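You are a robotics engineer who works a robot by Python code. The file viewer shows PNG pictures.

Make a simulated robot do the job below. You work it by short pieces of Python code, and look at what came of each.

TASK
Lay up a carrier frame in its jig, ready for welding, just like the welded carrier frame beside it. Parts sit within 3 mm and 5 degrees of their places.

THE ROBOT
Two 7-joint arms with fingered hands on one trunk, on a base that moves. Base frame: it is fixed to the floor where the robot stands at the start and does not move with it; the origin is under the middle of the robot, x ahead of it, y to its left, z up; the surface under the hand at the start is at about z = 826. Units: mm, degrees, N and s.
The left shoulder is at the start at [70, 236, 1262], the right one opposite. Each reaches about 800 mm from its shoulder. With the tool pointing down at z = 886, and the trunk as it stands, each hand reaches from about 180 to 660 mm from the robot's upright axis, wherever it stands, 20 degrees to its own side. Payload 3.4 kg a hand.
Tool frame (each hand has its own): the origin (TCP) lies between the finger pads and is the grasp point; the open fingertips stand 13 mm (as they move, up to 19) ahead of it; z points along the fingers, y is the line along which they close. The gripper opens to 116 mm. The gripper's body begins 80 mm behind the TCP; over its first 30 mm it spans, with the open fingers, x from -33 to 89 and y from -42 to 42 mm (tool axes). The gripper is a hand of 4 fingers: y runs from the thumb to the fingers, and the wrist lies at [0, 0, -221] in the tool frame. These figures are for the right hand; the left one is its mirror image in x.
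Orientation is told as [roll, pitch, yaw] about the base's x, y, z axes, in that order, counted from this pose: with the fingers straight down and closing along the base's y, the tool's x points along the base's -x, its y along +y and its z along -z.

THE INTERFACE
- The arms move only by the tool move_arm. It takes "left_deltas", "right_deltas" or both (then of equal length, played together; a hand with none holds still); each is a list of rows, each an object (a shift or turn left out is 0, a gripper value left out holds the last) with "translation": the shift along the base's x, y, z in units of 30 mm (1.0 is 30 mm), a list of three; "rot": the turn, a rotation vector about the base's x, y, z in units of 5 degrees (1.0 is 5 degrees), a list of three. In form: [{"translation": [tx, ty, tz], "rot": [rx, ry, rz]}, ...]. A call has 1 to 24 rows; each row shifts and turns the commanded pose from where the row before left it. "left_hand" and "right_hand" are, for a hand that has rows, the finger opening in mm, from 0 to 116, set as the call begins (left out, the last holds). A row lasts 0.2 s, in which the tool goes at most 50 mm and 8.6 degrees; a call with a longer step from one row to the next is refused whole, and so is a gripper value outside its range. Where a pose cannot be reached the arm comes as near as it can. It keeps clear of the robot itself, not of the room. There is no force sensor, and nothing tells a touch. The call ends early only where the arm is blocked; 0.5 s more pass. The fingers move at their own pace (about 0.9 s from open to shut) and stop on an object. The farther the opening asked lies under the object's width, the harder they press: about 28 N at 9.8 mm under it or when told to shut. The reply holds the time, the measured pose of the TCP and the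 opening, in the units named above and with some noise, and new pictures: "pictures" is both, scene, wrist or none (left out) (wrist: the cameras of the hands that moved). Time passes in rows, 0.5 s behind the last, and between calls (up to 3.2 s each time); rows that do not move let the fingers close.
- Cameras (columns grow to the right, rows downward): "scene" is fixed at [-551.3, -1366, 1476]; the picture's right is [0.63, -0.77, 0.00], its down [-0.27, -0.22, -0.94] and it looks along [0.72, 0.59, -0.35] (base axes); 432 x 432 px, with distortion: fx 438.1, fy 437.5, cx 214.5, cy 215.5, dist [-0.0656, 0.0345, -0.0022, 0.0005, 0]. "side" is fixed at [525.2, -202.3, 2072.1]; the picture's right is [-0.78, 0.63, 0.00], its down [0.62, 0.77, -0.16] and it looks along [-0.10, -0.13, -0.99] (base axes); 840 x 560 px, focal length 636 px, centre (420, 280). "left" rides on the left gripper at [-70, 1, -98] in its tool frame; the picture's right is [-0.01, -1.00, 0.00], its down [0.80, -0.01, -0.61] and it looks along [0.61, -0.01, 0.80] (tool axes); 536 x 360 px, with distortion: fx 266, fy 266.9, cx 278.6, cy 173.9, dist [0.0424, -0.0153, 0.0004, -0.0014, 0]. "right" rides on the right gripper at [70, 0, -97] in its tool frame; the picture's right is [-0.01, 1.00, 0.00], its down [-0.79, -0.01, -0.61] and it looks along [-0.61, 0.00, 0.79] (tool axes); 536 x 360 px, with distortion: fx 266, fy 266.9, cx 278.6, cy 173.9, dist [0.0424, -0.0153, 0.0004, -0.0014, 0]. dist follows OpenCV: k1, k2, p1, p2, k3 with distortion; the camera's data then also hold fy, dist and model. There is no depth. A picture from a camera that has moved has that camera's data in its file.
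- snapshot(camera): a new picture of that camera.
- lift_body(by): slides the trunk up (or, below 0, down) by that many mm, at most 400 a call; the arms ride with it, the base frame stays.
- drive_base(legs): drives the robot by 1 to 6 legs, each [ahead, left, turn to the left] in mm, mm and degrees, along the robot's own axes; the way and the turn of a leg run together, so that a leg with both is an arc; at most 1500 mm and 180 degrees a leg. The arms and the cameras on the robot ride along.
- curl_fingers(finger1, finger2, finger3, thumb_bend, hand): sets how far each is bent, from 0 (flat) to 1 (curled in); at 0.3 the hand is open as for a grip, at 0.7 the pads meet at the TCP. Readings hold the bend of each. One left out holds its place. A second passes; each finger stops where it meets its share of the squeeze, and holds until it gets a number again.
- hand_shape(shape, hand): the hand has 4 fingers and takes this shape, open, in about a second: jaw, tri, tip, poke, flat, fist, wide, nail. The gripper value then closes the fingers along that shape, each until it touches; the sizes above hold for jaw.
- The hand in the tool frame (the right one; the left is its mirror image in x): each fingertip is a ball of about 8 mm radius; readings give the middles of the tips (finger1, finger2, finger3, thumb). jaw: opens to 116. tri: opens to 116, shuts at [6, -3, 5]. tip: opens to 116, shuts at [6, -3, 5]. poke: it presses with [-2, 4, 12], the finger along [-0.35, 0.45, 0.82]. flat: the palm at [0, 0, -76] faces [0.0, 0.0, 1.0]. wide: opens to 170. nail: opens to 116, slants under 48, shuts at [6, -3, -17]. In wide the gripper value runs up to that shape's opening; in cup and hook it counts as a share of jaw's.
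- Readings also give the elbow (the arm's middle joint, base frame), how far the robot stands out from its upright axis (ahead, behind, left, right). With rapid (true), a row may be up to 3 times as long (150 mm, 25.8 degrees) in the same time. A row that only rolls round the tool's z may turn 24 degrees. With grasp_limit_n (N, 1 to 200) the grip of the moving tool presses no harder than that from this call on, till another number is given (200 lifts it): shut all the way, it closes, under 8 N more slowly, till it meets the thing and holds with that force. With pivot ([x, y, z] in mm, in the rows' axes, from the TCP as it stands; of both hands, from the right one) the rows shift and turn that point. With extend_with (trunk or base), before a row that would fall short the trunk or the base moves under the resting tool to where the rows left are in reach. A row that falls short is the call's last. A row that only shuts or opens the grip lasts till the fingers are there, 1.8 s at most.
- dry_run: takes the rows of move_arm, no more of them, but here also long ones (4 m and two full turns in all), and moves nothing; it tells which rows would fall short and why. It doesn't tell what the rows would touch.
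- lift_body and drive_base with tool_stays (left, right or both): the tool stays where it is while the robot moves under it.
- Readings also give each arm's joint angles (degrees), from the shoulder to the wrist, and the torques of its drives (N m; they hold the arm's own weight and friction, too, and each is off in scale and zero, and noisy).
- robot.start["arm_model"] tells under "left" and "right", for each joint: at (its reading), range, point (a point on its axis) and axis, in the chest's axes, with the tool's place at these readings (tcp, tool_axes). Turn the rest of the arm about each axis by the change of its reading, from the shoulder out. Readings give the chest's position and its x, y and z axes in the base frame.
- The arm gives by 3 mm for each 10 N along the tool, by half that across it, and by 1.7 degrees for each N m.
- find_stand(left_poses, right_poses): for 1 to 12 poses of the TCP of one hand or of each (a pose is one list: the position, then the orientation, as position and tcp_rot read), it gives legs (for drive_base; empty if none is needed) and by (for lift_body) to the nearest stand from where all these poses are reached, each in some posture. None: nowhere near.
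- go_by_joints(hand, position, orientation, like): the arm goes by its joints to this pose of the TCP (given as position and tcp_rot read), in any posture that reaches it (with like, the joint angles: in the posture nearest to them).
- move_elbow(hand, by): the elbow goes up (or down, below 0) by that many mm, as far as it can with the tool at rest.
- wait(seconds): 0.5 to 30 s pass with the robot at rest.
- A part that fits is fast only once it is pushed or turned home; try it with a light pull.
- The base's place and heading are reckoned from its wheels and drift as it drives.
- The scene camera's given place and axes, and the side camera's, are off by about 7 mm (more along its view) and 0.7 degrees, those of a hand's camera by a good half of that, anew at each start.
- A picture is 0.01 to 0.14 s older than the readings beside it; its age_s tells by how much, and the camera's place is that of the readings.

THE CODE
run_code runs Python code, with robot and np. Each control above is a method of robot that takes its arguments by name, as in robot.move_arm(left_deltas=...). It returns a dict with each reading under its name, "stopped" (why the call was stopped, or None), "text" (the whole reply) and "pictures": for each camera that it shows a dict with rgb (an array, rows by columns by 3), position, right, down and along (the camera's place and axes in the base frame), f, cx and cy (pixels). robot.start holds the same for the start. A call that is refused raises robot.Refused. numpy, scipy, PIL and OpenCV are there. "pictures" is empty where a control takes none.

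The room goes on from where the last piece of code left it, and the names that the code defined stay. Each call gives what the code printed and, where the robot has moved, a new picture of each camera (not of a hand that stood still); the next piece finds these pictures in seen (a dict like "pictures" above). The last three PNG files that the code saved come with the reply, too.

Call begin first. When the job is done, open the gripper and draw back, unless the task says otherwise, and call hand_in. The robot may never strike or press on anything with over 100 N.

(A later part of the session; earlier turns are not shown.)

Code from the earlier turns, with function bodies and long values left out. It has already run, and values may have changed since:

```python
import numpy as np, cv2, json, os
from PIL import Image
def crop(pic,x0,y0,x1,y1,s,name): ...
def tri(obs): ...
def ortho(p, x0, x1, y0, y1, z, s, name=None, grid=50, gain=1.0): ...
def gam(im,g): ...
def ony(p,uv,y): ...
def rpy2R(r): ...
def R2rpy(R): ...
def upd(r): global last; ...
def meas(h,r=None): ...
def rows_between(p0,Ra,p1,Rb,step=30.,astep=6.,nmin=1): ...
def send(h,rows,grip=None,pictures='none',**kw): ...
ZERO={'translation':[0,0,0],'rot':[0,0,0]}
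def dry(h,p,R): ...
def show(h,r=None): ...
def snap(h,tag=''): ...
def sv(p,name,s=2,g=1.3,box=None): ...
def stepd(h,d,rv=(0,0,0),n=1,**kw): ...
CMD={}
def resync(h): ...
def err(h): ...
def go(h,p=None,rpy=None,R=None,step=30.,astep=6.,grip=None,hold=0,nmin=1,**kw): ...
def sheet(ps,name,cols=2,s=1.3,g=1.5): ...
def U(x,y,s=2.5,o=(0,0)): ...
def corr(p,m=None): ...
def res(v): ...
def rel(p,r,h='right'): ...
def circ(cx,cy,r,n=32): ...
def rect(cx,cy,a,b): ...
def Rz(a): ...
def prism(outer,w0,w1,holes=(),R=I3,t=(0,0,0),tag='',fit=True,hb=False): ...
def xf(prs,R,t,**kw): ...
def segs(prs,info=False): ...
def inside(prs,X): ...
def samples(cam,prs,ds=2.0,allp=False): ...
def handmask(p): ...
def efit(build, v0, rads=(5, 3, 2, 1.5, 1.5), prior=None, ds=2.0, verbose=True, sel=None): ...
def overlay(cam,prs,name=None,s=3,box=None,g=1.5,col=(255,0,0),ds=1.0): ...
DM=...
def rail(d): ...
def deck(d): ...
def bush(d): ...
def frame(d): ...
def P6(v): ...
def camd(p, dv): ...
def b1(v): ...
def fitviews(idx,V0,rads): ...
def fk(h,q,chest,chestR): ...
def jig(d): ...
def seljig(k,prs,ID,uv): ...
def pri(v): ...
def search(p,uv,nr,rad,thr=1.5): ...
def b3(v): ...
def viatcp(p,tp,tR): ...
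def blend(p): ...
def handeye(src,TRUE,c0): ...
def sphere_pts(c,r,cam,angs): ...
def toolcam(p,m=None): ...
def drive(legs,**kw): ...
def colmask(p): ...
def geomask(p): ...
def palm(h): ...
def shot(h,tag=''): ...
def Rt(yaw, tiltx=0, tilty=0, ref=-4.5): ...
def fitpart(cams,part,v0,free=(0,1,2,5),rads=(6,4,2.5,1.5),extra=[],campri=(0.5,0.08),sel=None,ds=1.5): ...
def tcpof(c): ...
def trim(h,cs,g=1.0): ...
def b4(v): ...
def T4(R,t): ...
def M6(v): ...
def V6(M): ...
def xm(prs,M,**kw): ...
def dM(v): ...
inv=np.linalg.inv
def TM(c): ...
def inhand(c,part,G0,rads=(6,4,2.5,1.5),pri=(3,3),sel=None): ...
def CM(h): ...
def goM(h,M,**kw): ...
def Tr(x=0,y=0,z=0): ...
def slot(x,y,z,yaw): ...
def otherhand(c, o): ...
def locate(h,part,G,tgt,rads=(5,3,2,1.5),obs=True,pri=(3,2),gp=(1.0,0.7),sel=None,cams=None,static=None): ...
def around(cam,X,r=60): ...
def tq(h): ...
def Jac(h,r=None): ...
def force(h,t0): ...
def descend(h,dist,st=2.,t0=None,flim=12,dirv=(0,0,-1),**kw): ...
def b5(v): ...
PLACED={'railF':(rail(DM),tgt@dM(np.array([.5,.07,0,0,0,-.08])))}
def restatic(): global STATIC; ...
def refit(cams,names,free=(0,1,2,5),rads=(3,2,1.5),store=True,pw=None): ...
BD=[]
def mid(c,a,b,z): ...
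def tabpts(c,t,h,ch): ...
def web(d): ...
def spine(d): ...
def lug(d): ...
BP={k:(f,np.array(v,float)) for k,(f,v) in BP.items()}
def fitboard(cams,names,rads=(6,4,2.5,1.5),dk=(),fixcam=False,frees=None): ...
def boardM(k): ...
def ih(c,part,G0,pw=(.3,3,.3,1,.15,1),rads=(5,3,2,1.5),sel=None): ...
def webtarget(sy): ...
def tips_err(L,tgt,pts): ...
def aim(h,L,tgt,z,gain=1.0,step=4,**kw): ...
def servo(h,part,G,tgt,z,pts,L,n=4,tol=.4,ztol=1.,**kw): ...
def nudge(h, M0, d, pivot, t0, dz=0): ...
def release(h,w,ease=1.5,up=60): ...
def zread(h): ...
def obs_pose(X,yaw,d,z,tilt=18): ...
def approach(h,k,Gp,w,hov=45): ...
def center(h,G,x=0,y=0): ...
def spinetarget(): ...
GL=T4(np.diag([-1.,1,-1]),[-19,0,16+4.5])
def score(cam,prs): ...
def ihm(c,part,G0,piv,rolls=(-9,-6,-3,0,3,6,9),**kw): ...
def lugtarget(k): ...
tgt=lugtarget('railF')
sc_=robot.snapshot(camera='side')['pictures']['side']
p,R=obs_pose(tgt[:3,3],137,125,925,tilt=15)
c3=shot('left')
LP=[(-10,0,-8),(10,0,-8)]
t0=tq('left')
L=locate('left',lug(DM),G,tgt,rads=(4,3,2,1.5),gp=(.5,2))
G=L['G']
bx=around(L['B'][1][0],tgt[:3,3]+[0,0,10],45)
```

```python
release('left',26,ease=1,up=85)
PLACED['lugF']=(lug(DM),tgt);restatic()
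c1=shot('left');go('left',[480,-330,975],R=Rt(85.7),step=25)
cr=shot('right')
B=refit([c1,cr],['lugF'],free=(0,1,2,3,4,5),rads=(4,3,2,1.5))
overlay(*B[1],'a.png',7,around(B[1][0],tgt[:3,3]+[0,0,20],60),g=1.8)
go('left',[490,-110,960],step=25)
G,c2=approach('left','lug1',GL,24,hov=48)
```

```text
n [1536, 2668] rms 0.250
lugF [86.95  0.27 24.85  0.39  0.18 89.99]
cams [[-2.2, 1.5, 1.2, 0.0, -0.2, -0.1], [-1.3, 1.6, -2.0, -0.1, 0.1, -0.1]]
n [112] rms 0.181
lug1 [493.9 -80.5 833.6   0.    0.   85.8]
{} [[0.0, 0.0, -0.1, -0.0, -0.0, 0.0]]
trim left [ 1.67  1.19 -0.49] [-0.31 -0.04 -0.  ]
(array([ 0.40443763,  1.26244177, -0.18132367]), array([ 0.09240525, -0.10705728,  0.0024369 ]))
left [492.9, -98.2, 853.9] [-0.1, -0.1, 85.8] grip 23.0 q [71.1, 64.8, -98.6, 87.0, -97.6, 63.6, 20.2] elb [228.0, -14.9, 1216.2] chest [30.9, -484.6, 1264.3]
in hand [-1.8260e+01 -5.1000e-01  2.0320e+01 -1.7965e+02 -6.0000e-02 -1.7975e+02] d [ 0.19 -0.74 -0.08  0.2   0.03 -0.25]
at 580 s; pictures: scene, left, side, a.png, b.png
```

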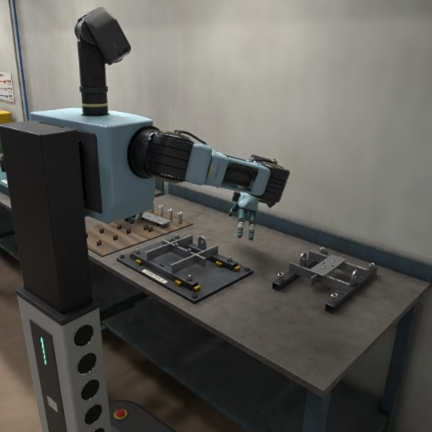

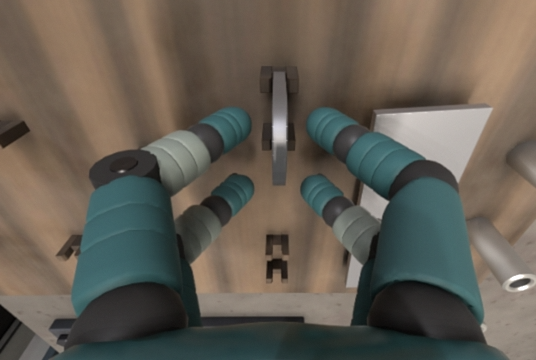

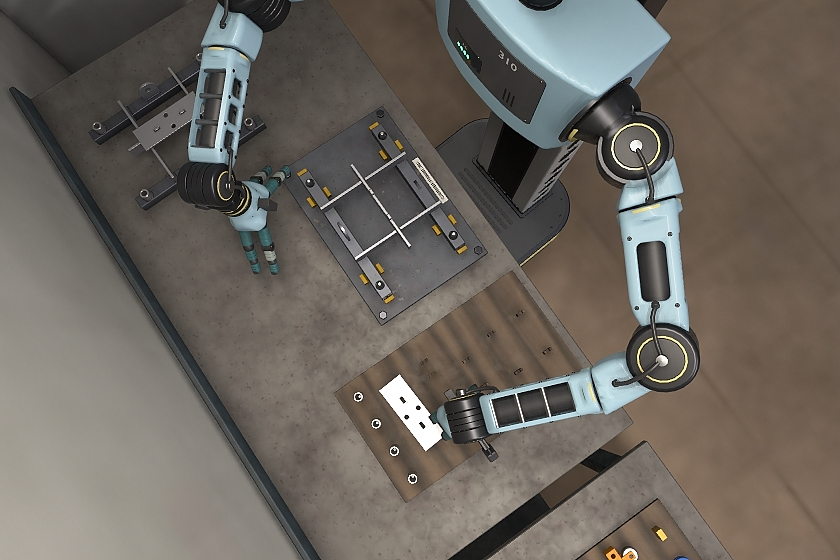

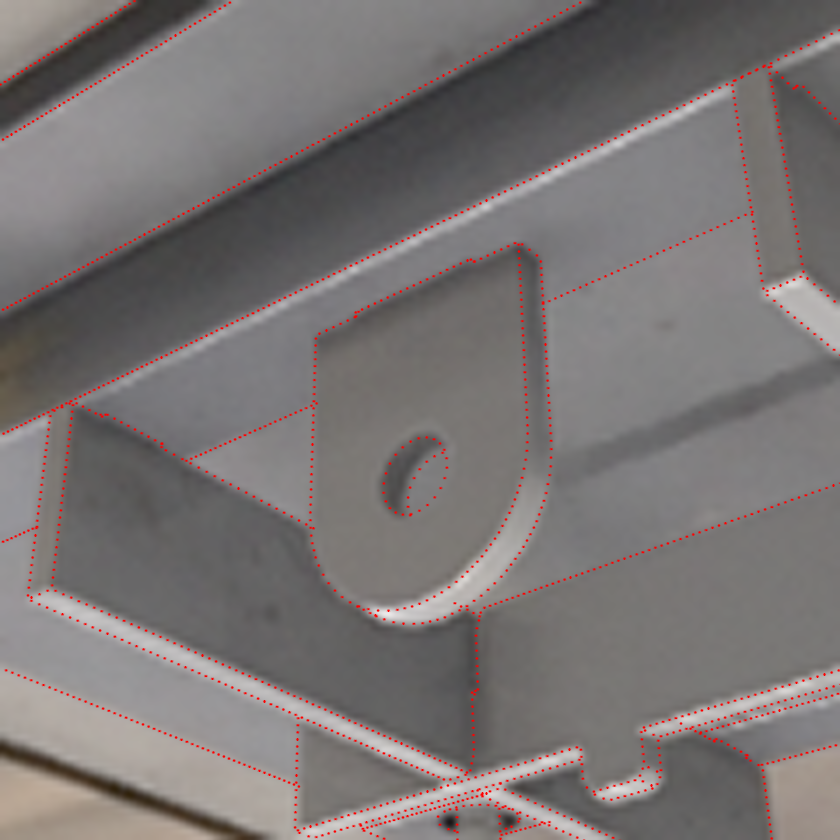

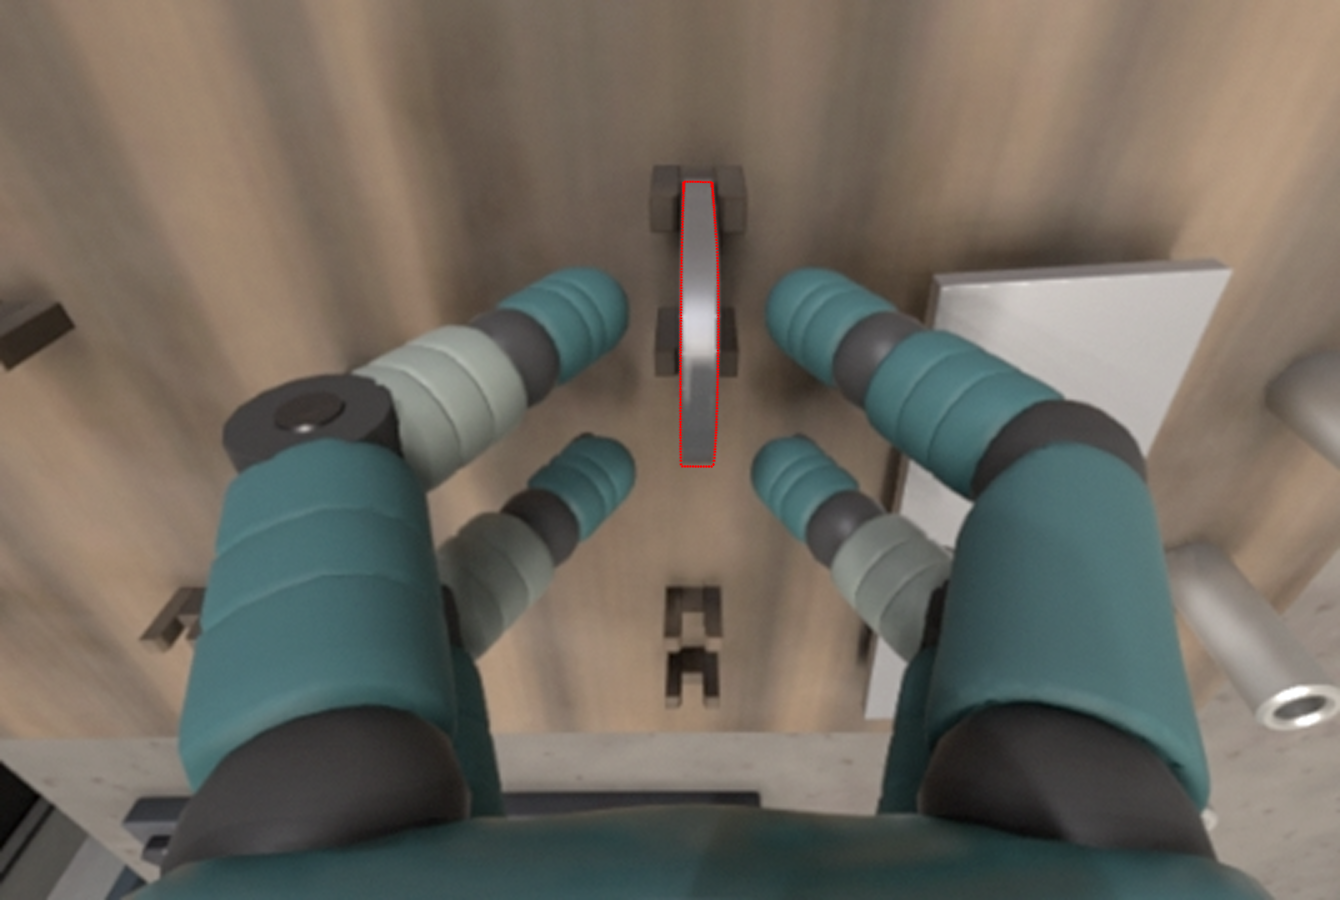

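```python
center('left',G,x=-19,y=.5);c2=shot('left');G=ih(c2,lug(DM),inv(TM(c2))@boardM('lug1'),pw=(.3,3,.3,1,.2,1));t0=tq('left')
r=send('left',[ZERO]*5,grip=0);print(r['left_grip_width'],r['left_fingertips'],force('left',t0).round(1))
descend('left',20,5,t0,dirv=(0,0,1),flim=9)
c3=shot('left');G=ihm(c3,lug(DM),G,(0,0,12),pw=(.4,3,.4,3,1,3));del BP['lug1']
tgt=lugtarget('railN')
go('left',CMD['left'][0]+[0,0,85],step=15)
p,R=obs_pose(tgt[:3,3],150,195,950,tilt=15);print(p,dry('right',p,R)[:100])
go('right',CMD['right'][0]+[0,0,35],step=12);go('right',p+[0,0,10],R=R,step=15);go('right',p)
go('left',[330,-380,965],step=22)
goM('left',Tr(z=80)@tgt@inv(G),step=20);show('left')
c3=shot('left');G=ihm(c3,lug(DM),G,(0,0,16),rolls=(-6,-3,0,3,6),pw=(.4,3,.4,3,1,3))
goM('left',Tr(z=40)@tgt@inv(G),step=10)
c3=shot('left');G=ihm(c3,lug(DM),G,(0,0,16),rolls=(-3,0,3),pw=(.4,3,.4,3,1,3))
L=locate('left',lug(DM),G,tgt,rads=(4,3,2,1.5),gp=(1,2));G=L['G']
overlay(*L['B'][0],'a.png',2.5,g=1.2);overlay(*L['B'][1],'b.png',7,around(L['B'][1][0],tgt[:3,3]+[0,0,30],70));None
```

```text
in hand [-1.8900e+01  7.4000e-01  2.0670e+01 -1.7968e+02  2.0000e-02 -1.7995e+02] d [ 0.01 -0.44  0.23  0.14 -0.04 -0.02]
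0.1 [[-19.3, 9.0, 4.9], [18.8, 5.1, 4.0], [18.7, -3.9, 4.9], [-19.0, -5.4, 4.0]] [ 0.2  0.3 -0.3]
  5.0 F [ 0.3  0.4 -0.9] e [ 1.   0.2 -0.8]
  10.0 F [ 0.3  0.3 -0.6] e [ 0.1  1.4 -0.8]
  15.0 F [ 0.5  0.2 -0.5] e [-0.8  1.  -0.7]
  20.0 F [ 0.6  0.1 -1.5] e [0.9 1.1 0.1]
in hand [ 18.59   1.12 -20.7   -2.8   -0.06   0.2 ] score 6.2
[ 442.92348645 -590.61779342  950.        ] every row is in reach
right fingertips at the last pose, as now bent (base frame): [[413.0, -686.0, 
left [275.0, -511.3, 957.5] [2.6, -0.1, 85.4] grip 0.1 q [75.9, 12.4, -96.5, 121.8, -104.3, 88.7, 105.6] elb [356.7, -216.4, 1190.3] chest [30.7, -486.3, 1260.5]
in hand [ 18.64   0.54 -20.52  -1.16   0.45   0.07] score 7.1
in hand [ 18.66   0.42 -20.41  -1.02   0.98   0.16] score 5.6
n [1154, 3473] rms 0.270
part - target (jig axes) [-1.45  2.28 43.87 -0.79  0.41 -0.1 ] | dG [ 0.56  0.02  2.24  0.09  0.46 -0.04] | cams [[-0.2, 1.8, -0.5, -0.1, 0.1, -0.2], [-1.0, 0.9, -1.5, -0.2, 0.1, -0.2]]
at 602 s; pictures: scene, right, left, side, a.png, b.png
```

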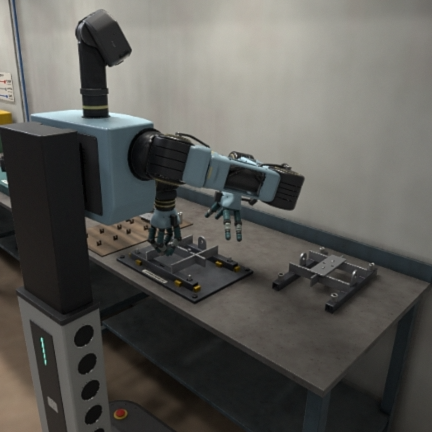

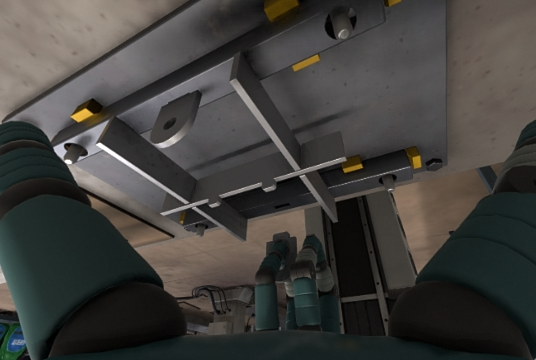

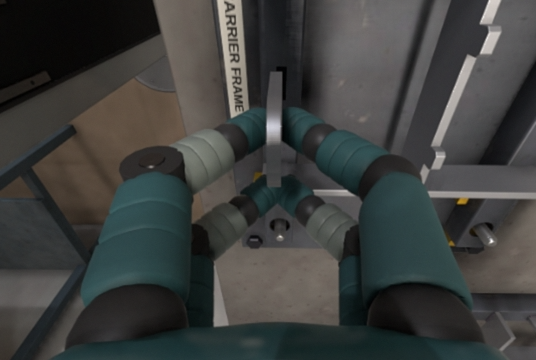

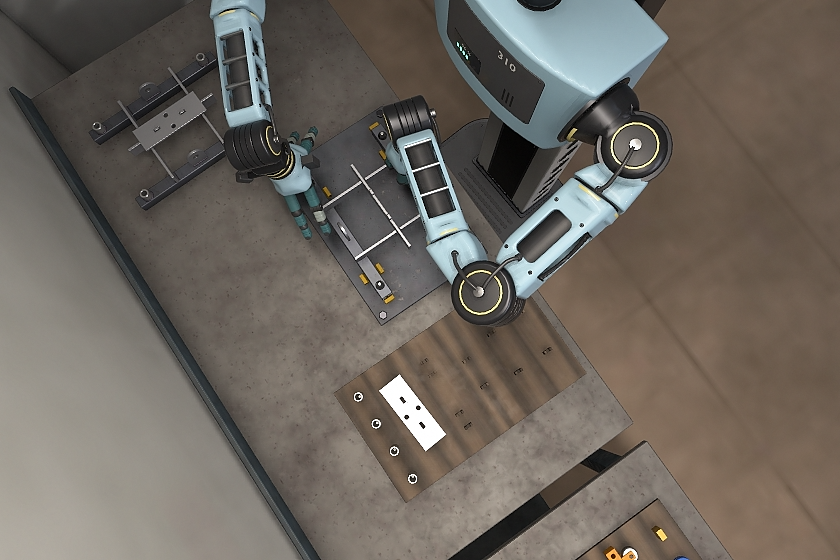

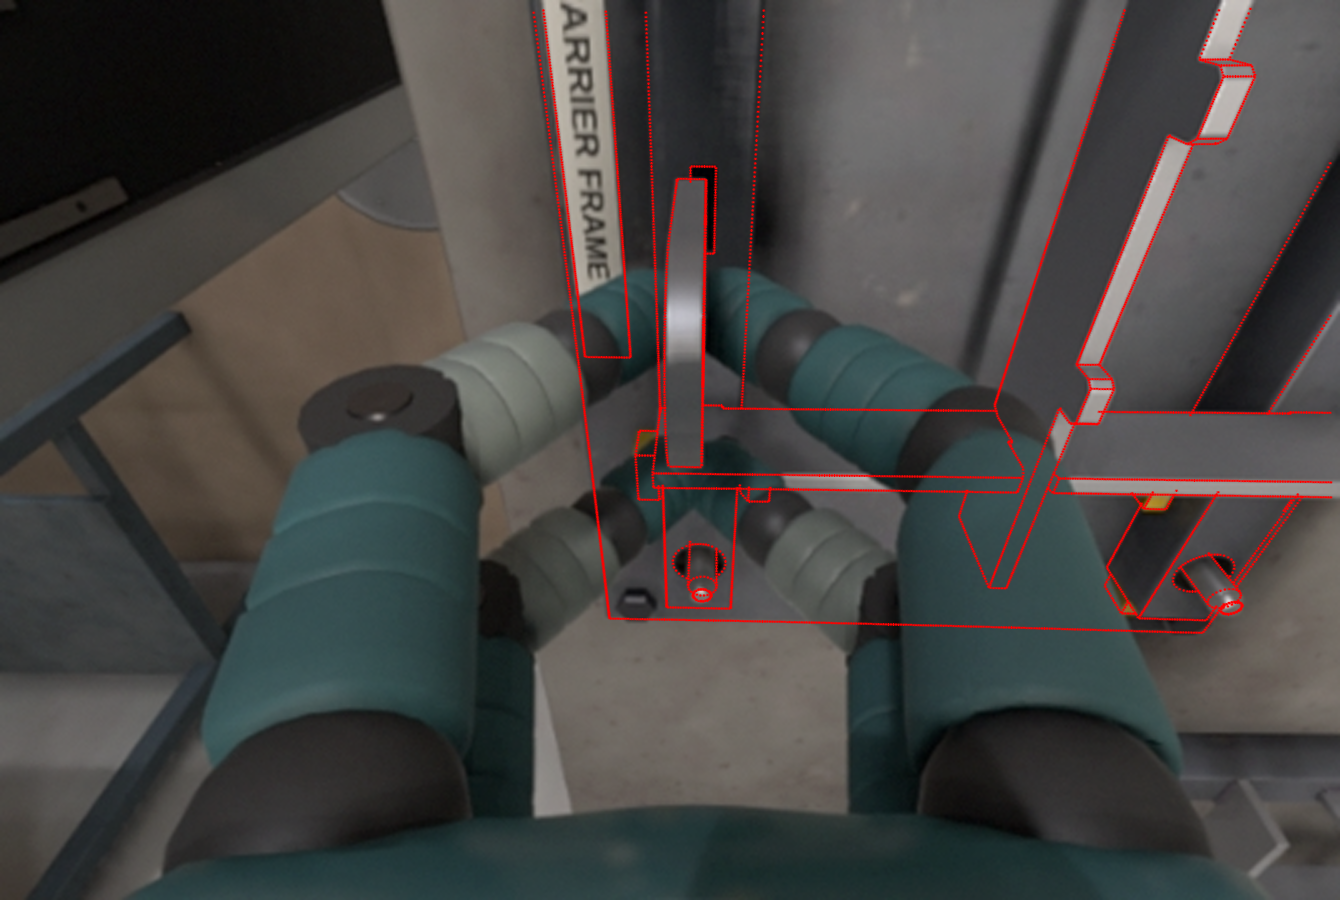

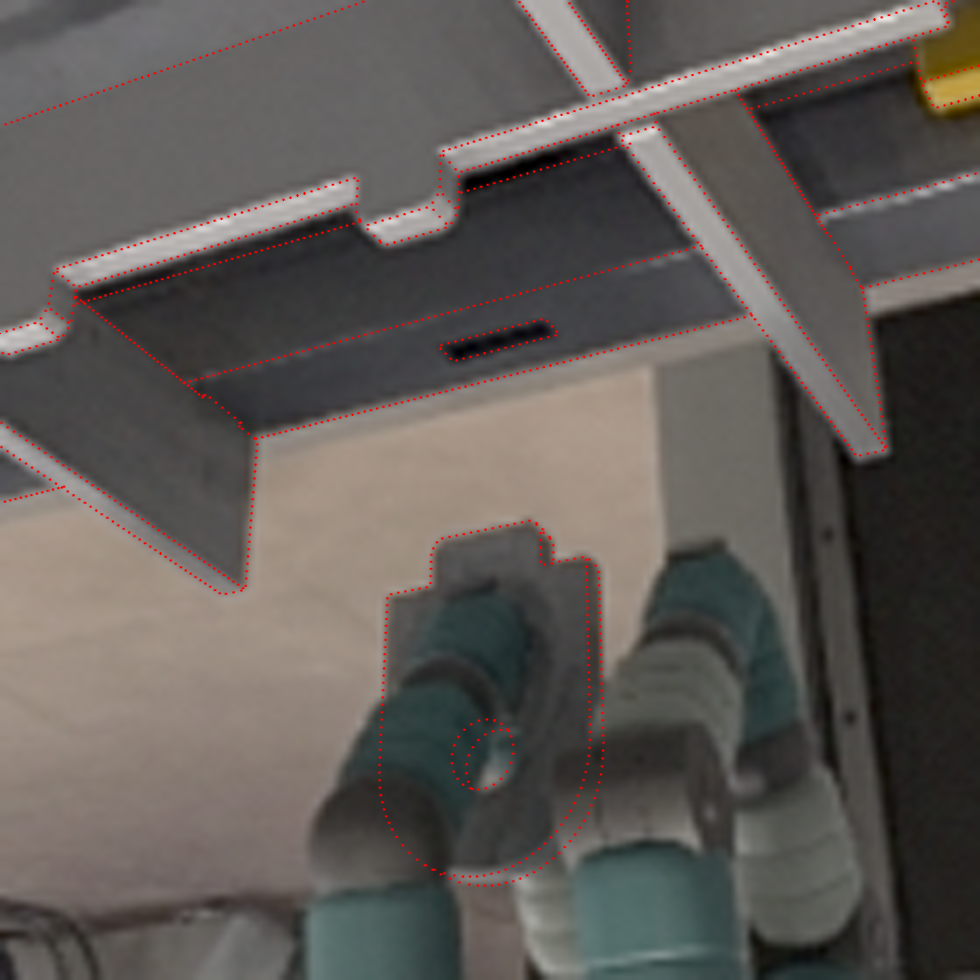

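```python
aim('left',L,tgt,20);L=locate('left',lug(DM),G,tgt,rads=(4,3,2,1.5),gp=(.5,1.5));G=L['G']
L,G=servo('left',lug(DM),G,tgt,10.5,LP,L,n=3,tol=.4,gp=(.5,1.5))
aim('left',L,tgt,9.5,gain=.5);t0=tq('left')
d=descend('left',13,1,t0,flim=3.5)
L=locate('left',lug(DM),G,tgt,rads=(4,3,2,1.5),gp=(.5,2));G=L['G'];print(tips_err(L,tgt,LP))
def look2(L,tgt,r=45,dz=10):
    bx=around(L['B'][1][0],tgt[:3,3]+[0,0,dz],r)
    Image.fromarray(np.hstack([overlay(*L['B'][1],None,8,bx,g=1.8),overlay(L['B'][1][0],None,None,8,bx,g=1.8)])).save('b.png');overlay(*L['B'][0],'a.png',5,(200,20,360,220),g=1.3)
look2(L,tgt)
```

```text
n [1150, 3467] rms 0.272
part - target (jig axes) [6.600e-01 1.200e-01 2.067e+01 2.000e-02 8.000e-02 1.900e-01] | dG [ 0.02  0.01  0.19  0.2  -0.13  0.32] | cams [[-0.9, 2.2, 1.1, -0.1, 0.2, -0.3], [-1.1, 0.9, -1.4, -0.2, 0.1, -0.2]]
n [1144, 3431] rms 0.271
part - target (jig axes) [-0.78 -0.79  9.71 -0.56 -0.22  0.57] | dG [ 0.06 -0.13  0.5  -0.02  0.57  0.18] | cams [[-1.5, 2.2, -1.1, -0.1, -0.1, -0.1], [-1.2, 0.9, -1.4, -0.2, 0.1, -0.2]]
   tips [[-0.65, -0.86, 9.81], [-0.85, -0.86, 9.62]]
n [1148, 3422] rms 0.272
part - target (jig axes) [ 0.54  0.11 10.4  -0.84 -0.07  0.11] | dG [0.02 0.01 0.2  0.05 0.27 0.06] | cams [[-1.9, 0.9, -0.5, -0.0, -0.1, -0.1], [-1.2, 0.9, -1.4, -0.2, 0.1, -0.2]]
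   tips [[0.57, -0.0, 10.54], [0.53, -0.0, 10.25]]
n [1157, 3428] rms 0.272
part - target (jig axes) [ 1.500e-01 -5.000e-02  1.103e+01  1.000e-02 -5.000e-02  1.200e-01] | dG [-0.   -0.04 -0.09 -0.04 -0.08  0.02] | cams [[-1.2, 1.6, -0.7, -0.1, -0.0, -0.1], [-1.2, 0.9, -1.4, -0.2, 0.1, -0.2]]
   tips [[0.18, -0.05, 11.03], [0.14, -0.05, 11.03]]
  1.0 F [ 0.  -0.3  0.3] e [-0.8 -1.1  2.3]
  2.0 F [ 0.3 -0.6  0.3] e [ 1.7 -1.   1.1]
  3.0 F [-0.1 -0.2  2.1] e [ 1.6 -1.   2. ]
  4.0 F [-0.1  0.2  1.1] e [ 1.4 -1.5  0.9]
  5.0 F [ 0.7 -0.3  0.6] e [ 0.4 -0.4  1.9]
  6.0 F [0.  0.1 1. ] e [ 0.8 -0.3  2.4]
  7.0 F [ 0.1 -0.2 -0.5] e [ 1.5 -0.8  1.3]
  8.0 F [-0.3  0.1  1.1] e [ 1.4 -0.9  2.1]
  9.0 F [ 0.5 -0.4  1.6] e [0.3 0.2 1.1]
  10.0 F [0.6 0.3 3.2] e [0.1 0.  1.9]
  11.0 F [ 1.  -0.8  5.6] e [0.  0.2 2.9]
  force limit
n [1135, 3357] rms 0.273
part - target (jig axes) [ 0.26 -0.2   0.55 -0.36  0.07  0.43] | dG [-0.34 -0.08  0.29  0.1   0.49  0.34] | cams [[-0.8, 1.4, -0.3, 0.0, -0.0, -0.2], [-1.1, 0.9, -1.3, -0.2, 0.1, -0.2]]
[[0.33, -0.25, 0.61], [0.18, -0.25, 0.48]]
at 616 s; pictures: scene, left, side, b.png, a.png
```

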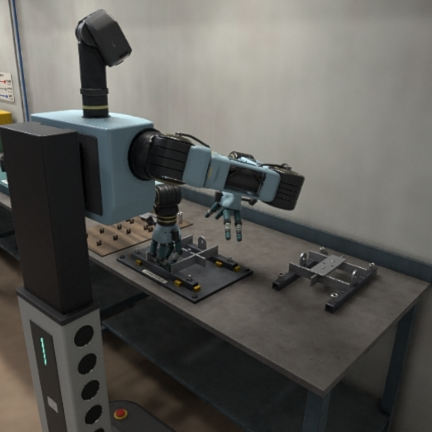

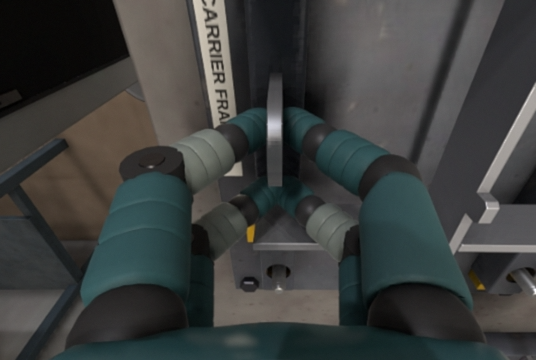

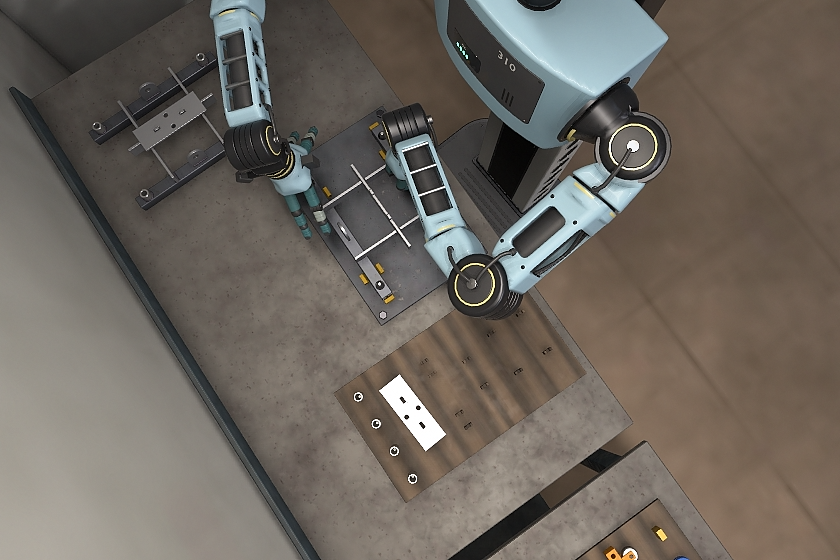

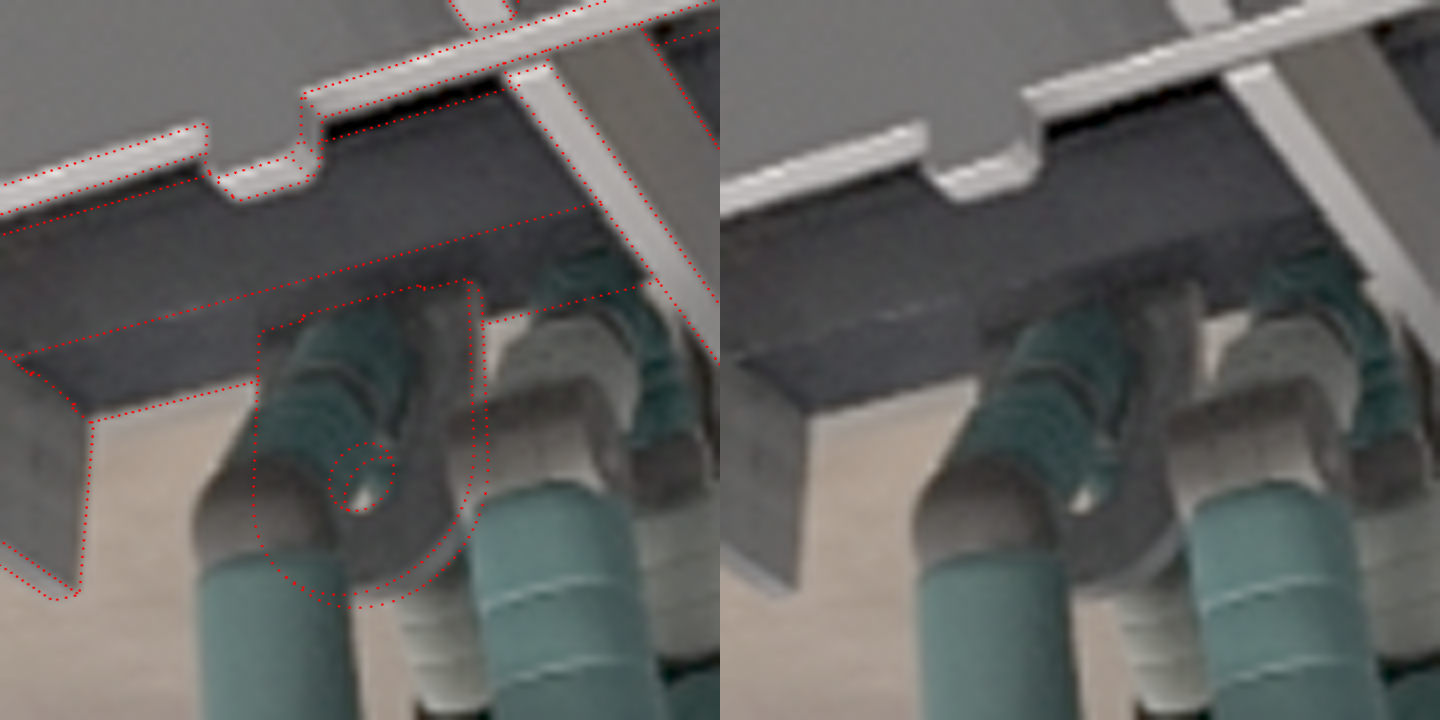

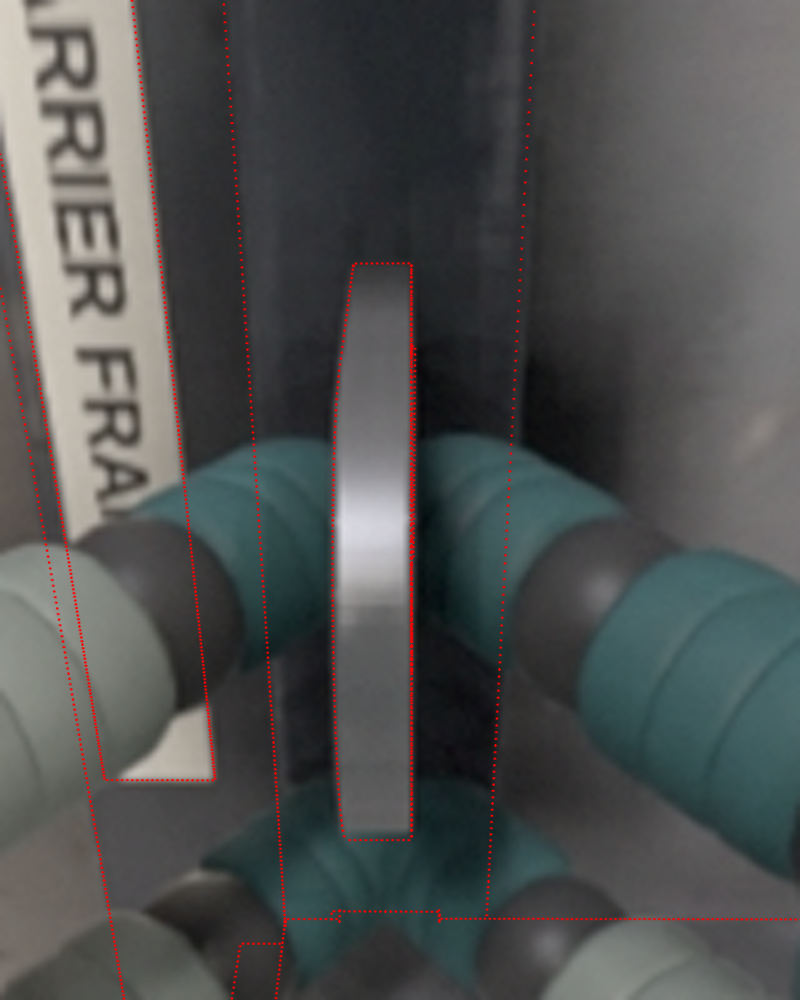

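```python
release('left',26,ease=1,up=85)
PLACED['lugN']=(lug(DM),tgt);restatic()
c1=shot('left');go('left',[350,-330,975],R=Rt(85.7),step=22)
cr=shot('right')
B=refit([c1,cr],['lugN'],free=(0,1,2,3,4,5),rads=(4,3,2,1.5))
overlay(*B[1],'a.png',7,around(B[1][0],tgt[:3,3]+[0,0,20],60),g=1.8)
go('left',[520,-200,950],R=Rt(-4.3),step=25,grip=70)
for k in('b4','b3','b2','b1'):
    for dz in(40,0):
        X=BP[k][1][:3]+[-19,1.4,-2.5+dz];print(k,dz,dry('left',X,Rt(-4.3)).split('fingertips')[0][:330])
```

```text
n [1642, 3501] rms 0.273
lugN [-88.32  -0.24  24.47   0.4    0.39  90.03]
cams [[-0.8, 1.3, 0.3, 0.0, 0.0, -0.1], [-0.9, 1.2, -1.5, -0.2, 0.1, -0.3]]
b4 40 every row is in reach
left 
b4 0 every row is in reach
left 
b3 40 every row is in reach
left 
b3 0 every row is in reach
left 
b2 40 every row is in reach
left 
b2 0 every row is in reach
left 
b1 40 every row is in reach
left 
b1 0 every row is in reach
left
at 629 s; pictures: scene, left, side, a.png
```

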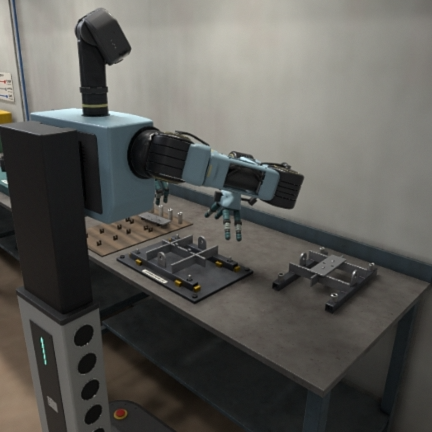

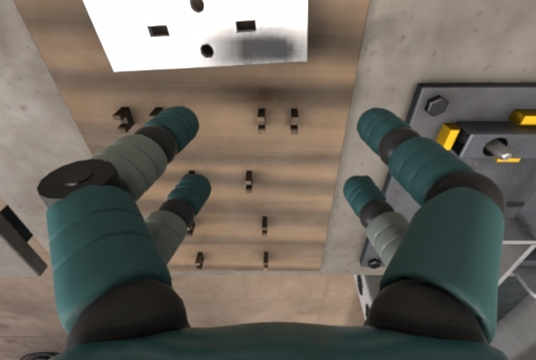

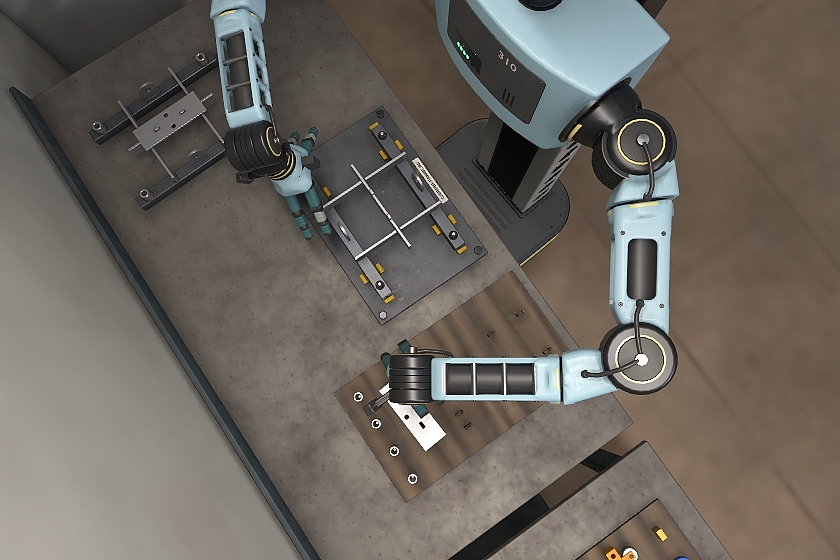

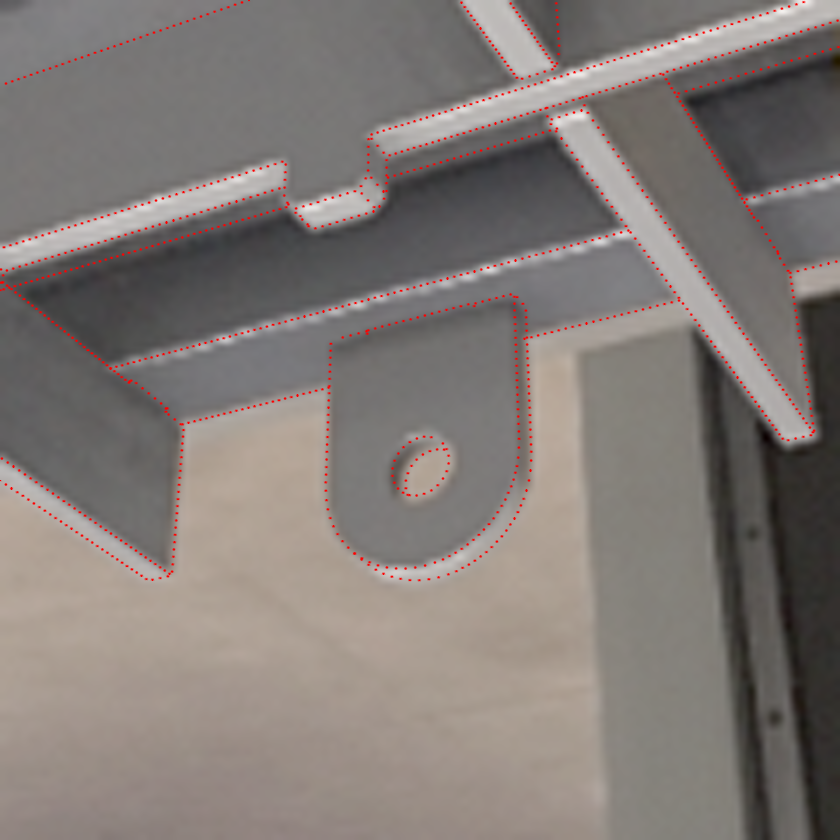

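```python
go('left',[560,-150,935],R=Rt(175.7),grip=116,step=20,astep=8);v1=shot('left');show('left')
go('left',[605,-150,930],R=Rt(-4.3),step=20,astep=8);v2=shot('left');show('left')
B=fitboard([v1,v2,BD[1]],['b1','b2','b3','b4','deck'],rads=(6,4,2.5,1.5),dk=['BL','BR','BI'])
overlay(*B[0],'a.png',4,(110,60,450,260),g=1.2);overlay(*B[1],'b.png',3.5,(80,0,480,250),g=1.2);None
```

```text
left [558.4, -150.4, 935.1] [-0.2, -0.3, 175.7] grip 116.0 q [78.6, 53.5, -92.3, 79.3, -94.8, 77.7, 112.0] elb [275.9, -46.4, 1228.4] chest [31.6, -484.7, 1262.9]
left [603.6, -149.7, 929.0] [-0.4, -0.3, -4.2] grip 116.0 q [78.9, 43.4, -92.1, 61.7, -92.3, 77.2, -75.6] elb [309.3, -81.6, 1221.9] chest [31.8, -484.8, 1262.7]
n [889, 1039, 790] rms 0.231
b1 [635.6 -60.  868.9   0.    0.    0. ]
b2 [ 631.3 -119.4  868.4    0.     0.     0. ]
b3 [ 626.7 -179.4  868.2    0.     0.     0. ]
b4 [ 622.1 -239.3  868.5    0.     0.     0. ]
deck [ 562.  -152.3  838.3    0.     0.    89.5]
{'BL': np.float64(43.44), 'BR': np.float64(8.8), 'BI': np.float64(5.67)} [[-0.6, 0.3, -0.4, 0.0, 0.1, 0.0], [0.7, -0.2, 0.1, 0.0, -0.0, -0.0], [-0.1, -0.1, 0.3, -0.0, -0.0, 0.0]]
at 640 s; pictures: scene, left, side, a.png, b.png
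```

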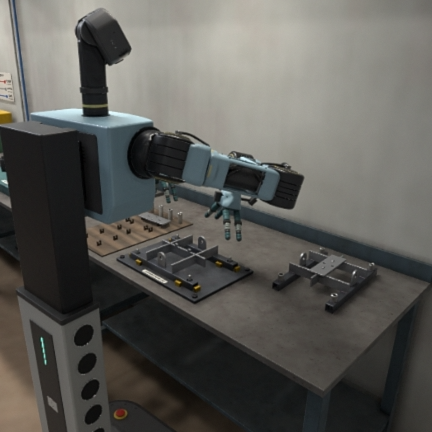

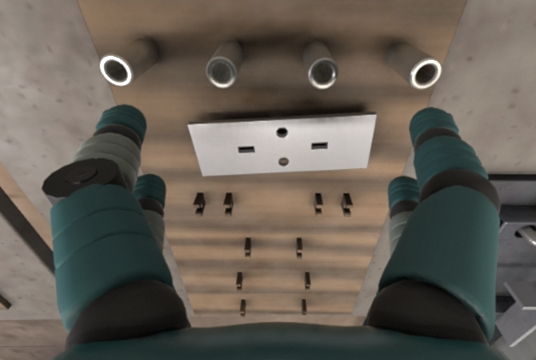

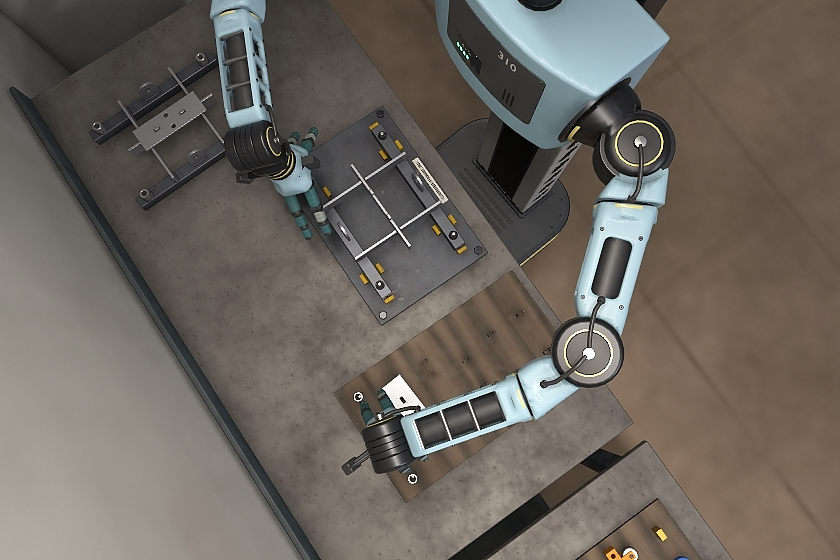

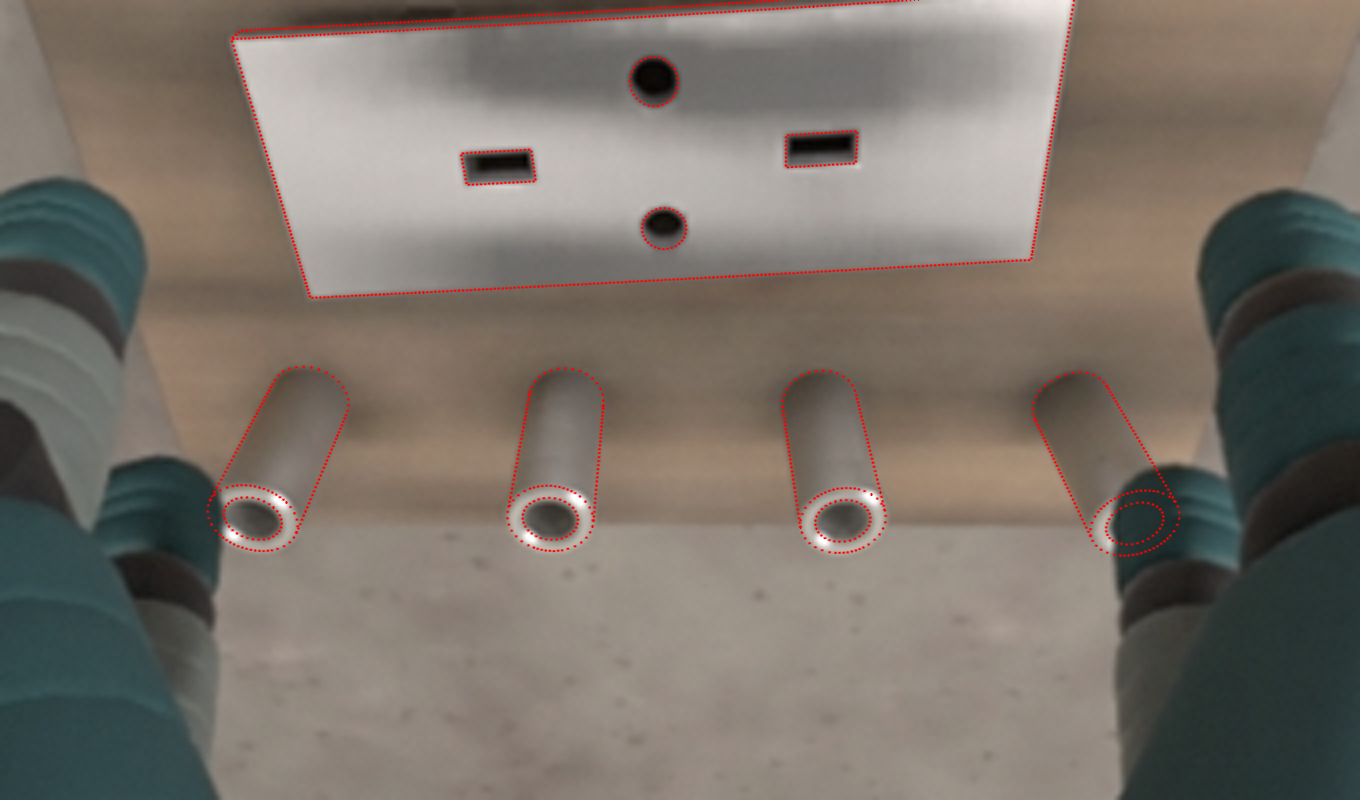

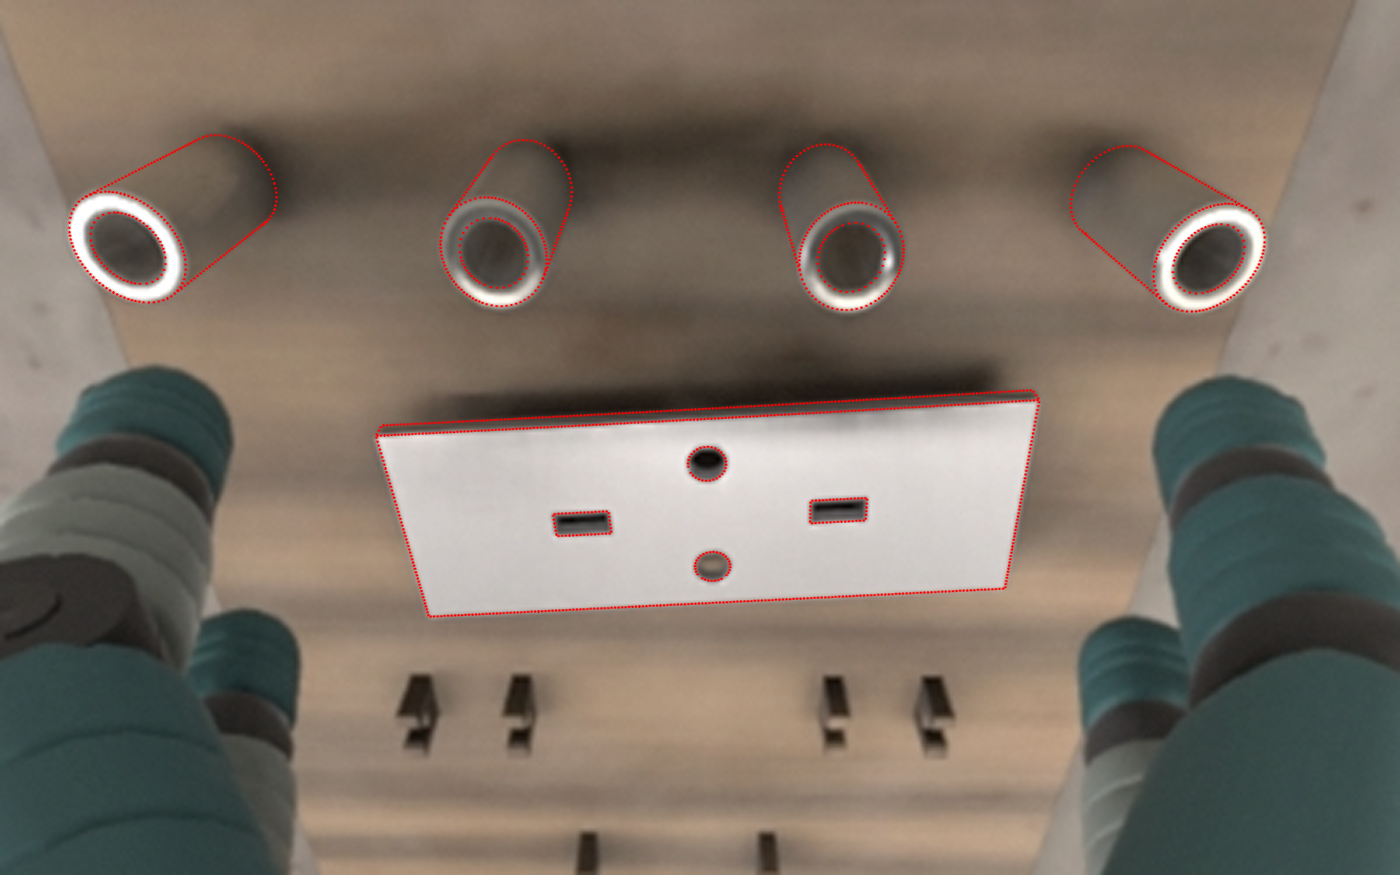

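```python
DM.update(BL=43.8,BR=8.9,BI=5.6)
for k in('b1','b2','b3','b4'): BP[k][1][2]=868.5;BP[k][1][5]=-4.3
def bushtarget(sx,sy): return slot(sx*87.5,sy*125,44,0)
tgt=bushtarget(1,-1)
p,R=obs_pose(tgt[:3,3],88,130,930,tilt=18);print(p,dry('right',p,R)[:100])
go('right',CMD['right'][0]+[0,0,20]);go('right',p+[0,0,30],R=R,step=20);go('right',p)
GB=T4(np.diag([-1.,1,-1]),[-19,0.5,-3.5])
def bush_approach(k):
    goM('left',Tr(z=35)@boardM(k)@inv(GB),grip=33,step=15,hold=2);c1=shot('left')
    B=fitboard([c1],[k],rads=(4,2.5,1.5),frees={k:[0,1]});trim('left',[B[0][0]],.7)
    goM('left',boardM(k)@inv(GB),step=6);show('left')
    for i in range(4):
        c2=shot('left');G=ih(c2,bush(DM),inv(TM(c2))@boardM(k),pw=(2,2,.5,.2,.2,.01))
        e=G[:2,3]-GB[:2,3]
        if abs(e[0])<.5 and abs(e[1])<.8: break
        if i<3: R=CMD['left'][1];go('left',CMD['left'][0]+.6*(R[:,0]*e[0]+R[:,1]*e[1]))
    overlay(toolcam(c2['raw']),xm(bush(DM),G),'b.png',5,(170,20,390,220),g=1.2);return G
G=bush_approach('b4')
```

```text
[ 435.27826931 -761.0283658   930.        ] every row is in reach
right fingertips at the last pose, as now bent (base frame): [[339.0, -780.0, 
n [144] rms 0.235
b4 [ 622.3 -239.9  868.5    0.     0.    -4.3]
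{} [[0.0, 0.0, -0.2, -0.0, -0.0, -0.0]]
trim left [ 0.39 -0.23 -0.58] [-0.24 -0.18  0.11]
left [602.2, -239.9, 865.5] [-0.2, -0.3, -4.2] grip 33.6 q [74.1, 31.7, -96.3, 58.3, -94.0, 70.1, -66.2] elb [332.8, -130.8, 1192.6] chest [30.6, -486.4, 1262.5]
in hand [ -19.64    1.72   -3.88 -179.86   -0.24 -179.93] d [-0.28  0.21  0.58 -0.07  0.05 -0.  ]
in hand [ -19.15    0.51   -3.37 -179.87   -0.27 -179.89] d [ 0.37  1.14  0.39 -0.04  0.11 -0.  ]
at 652 s; pictures: scene, right, left, side, b.png
```

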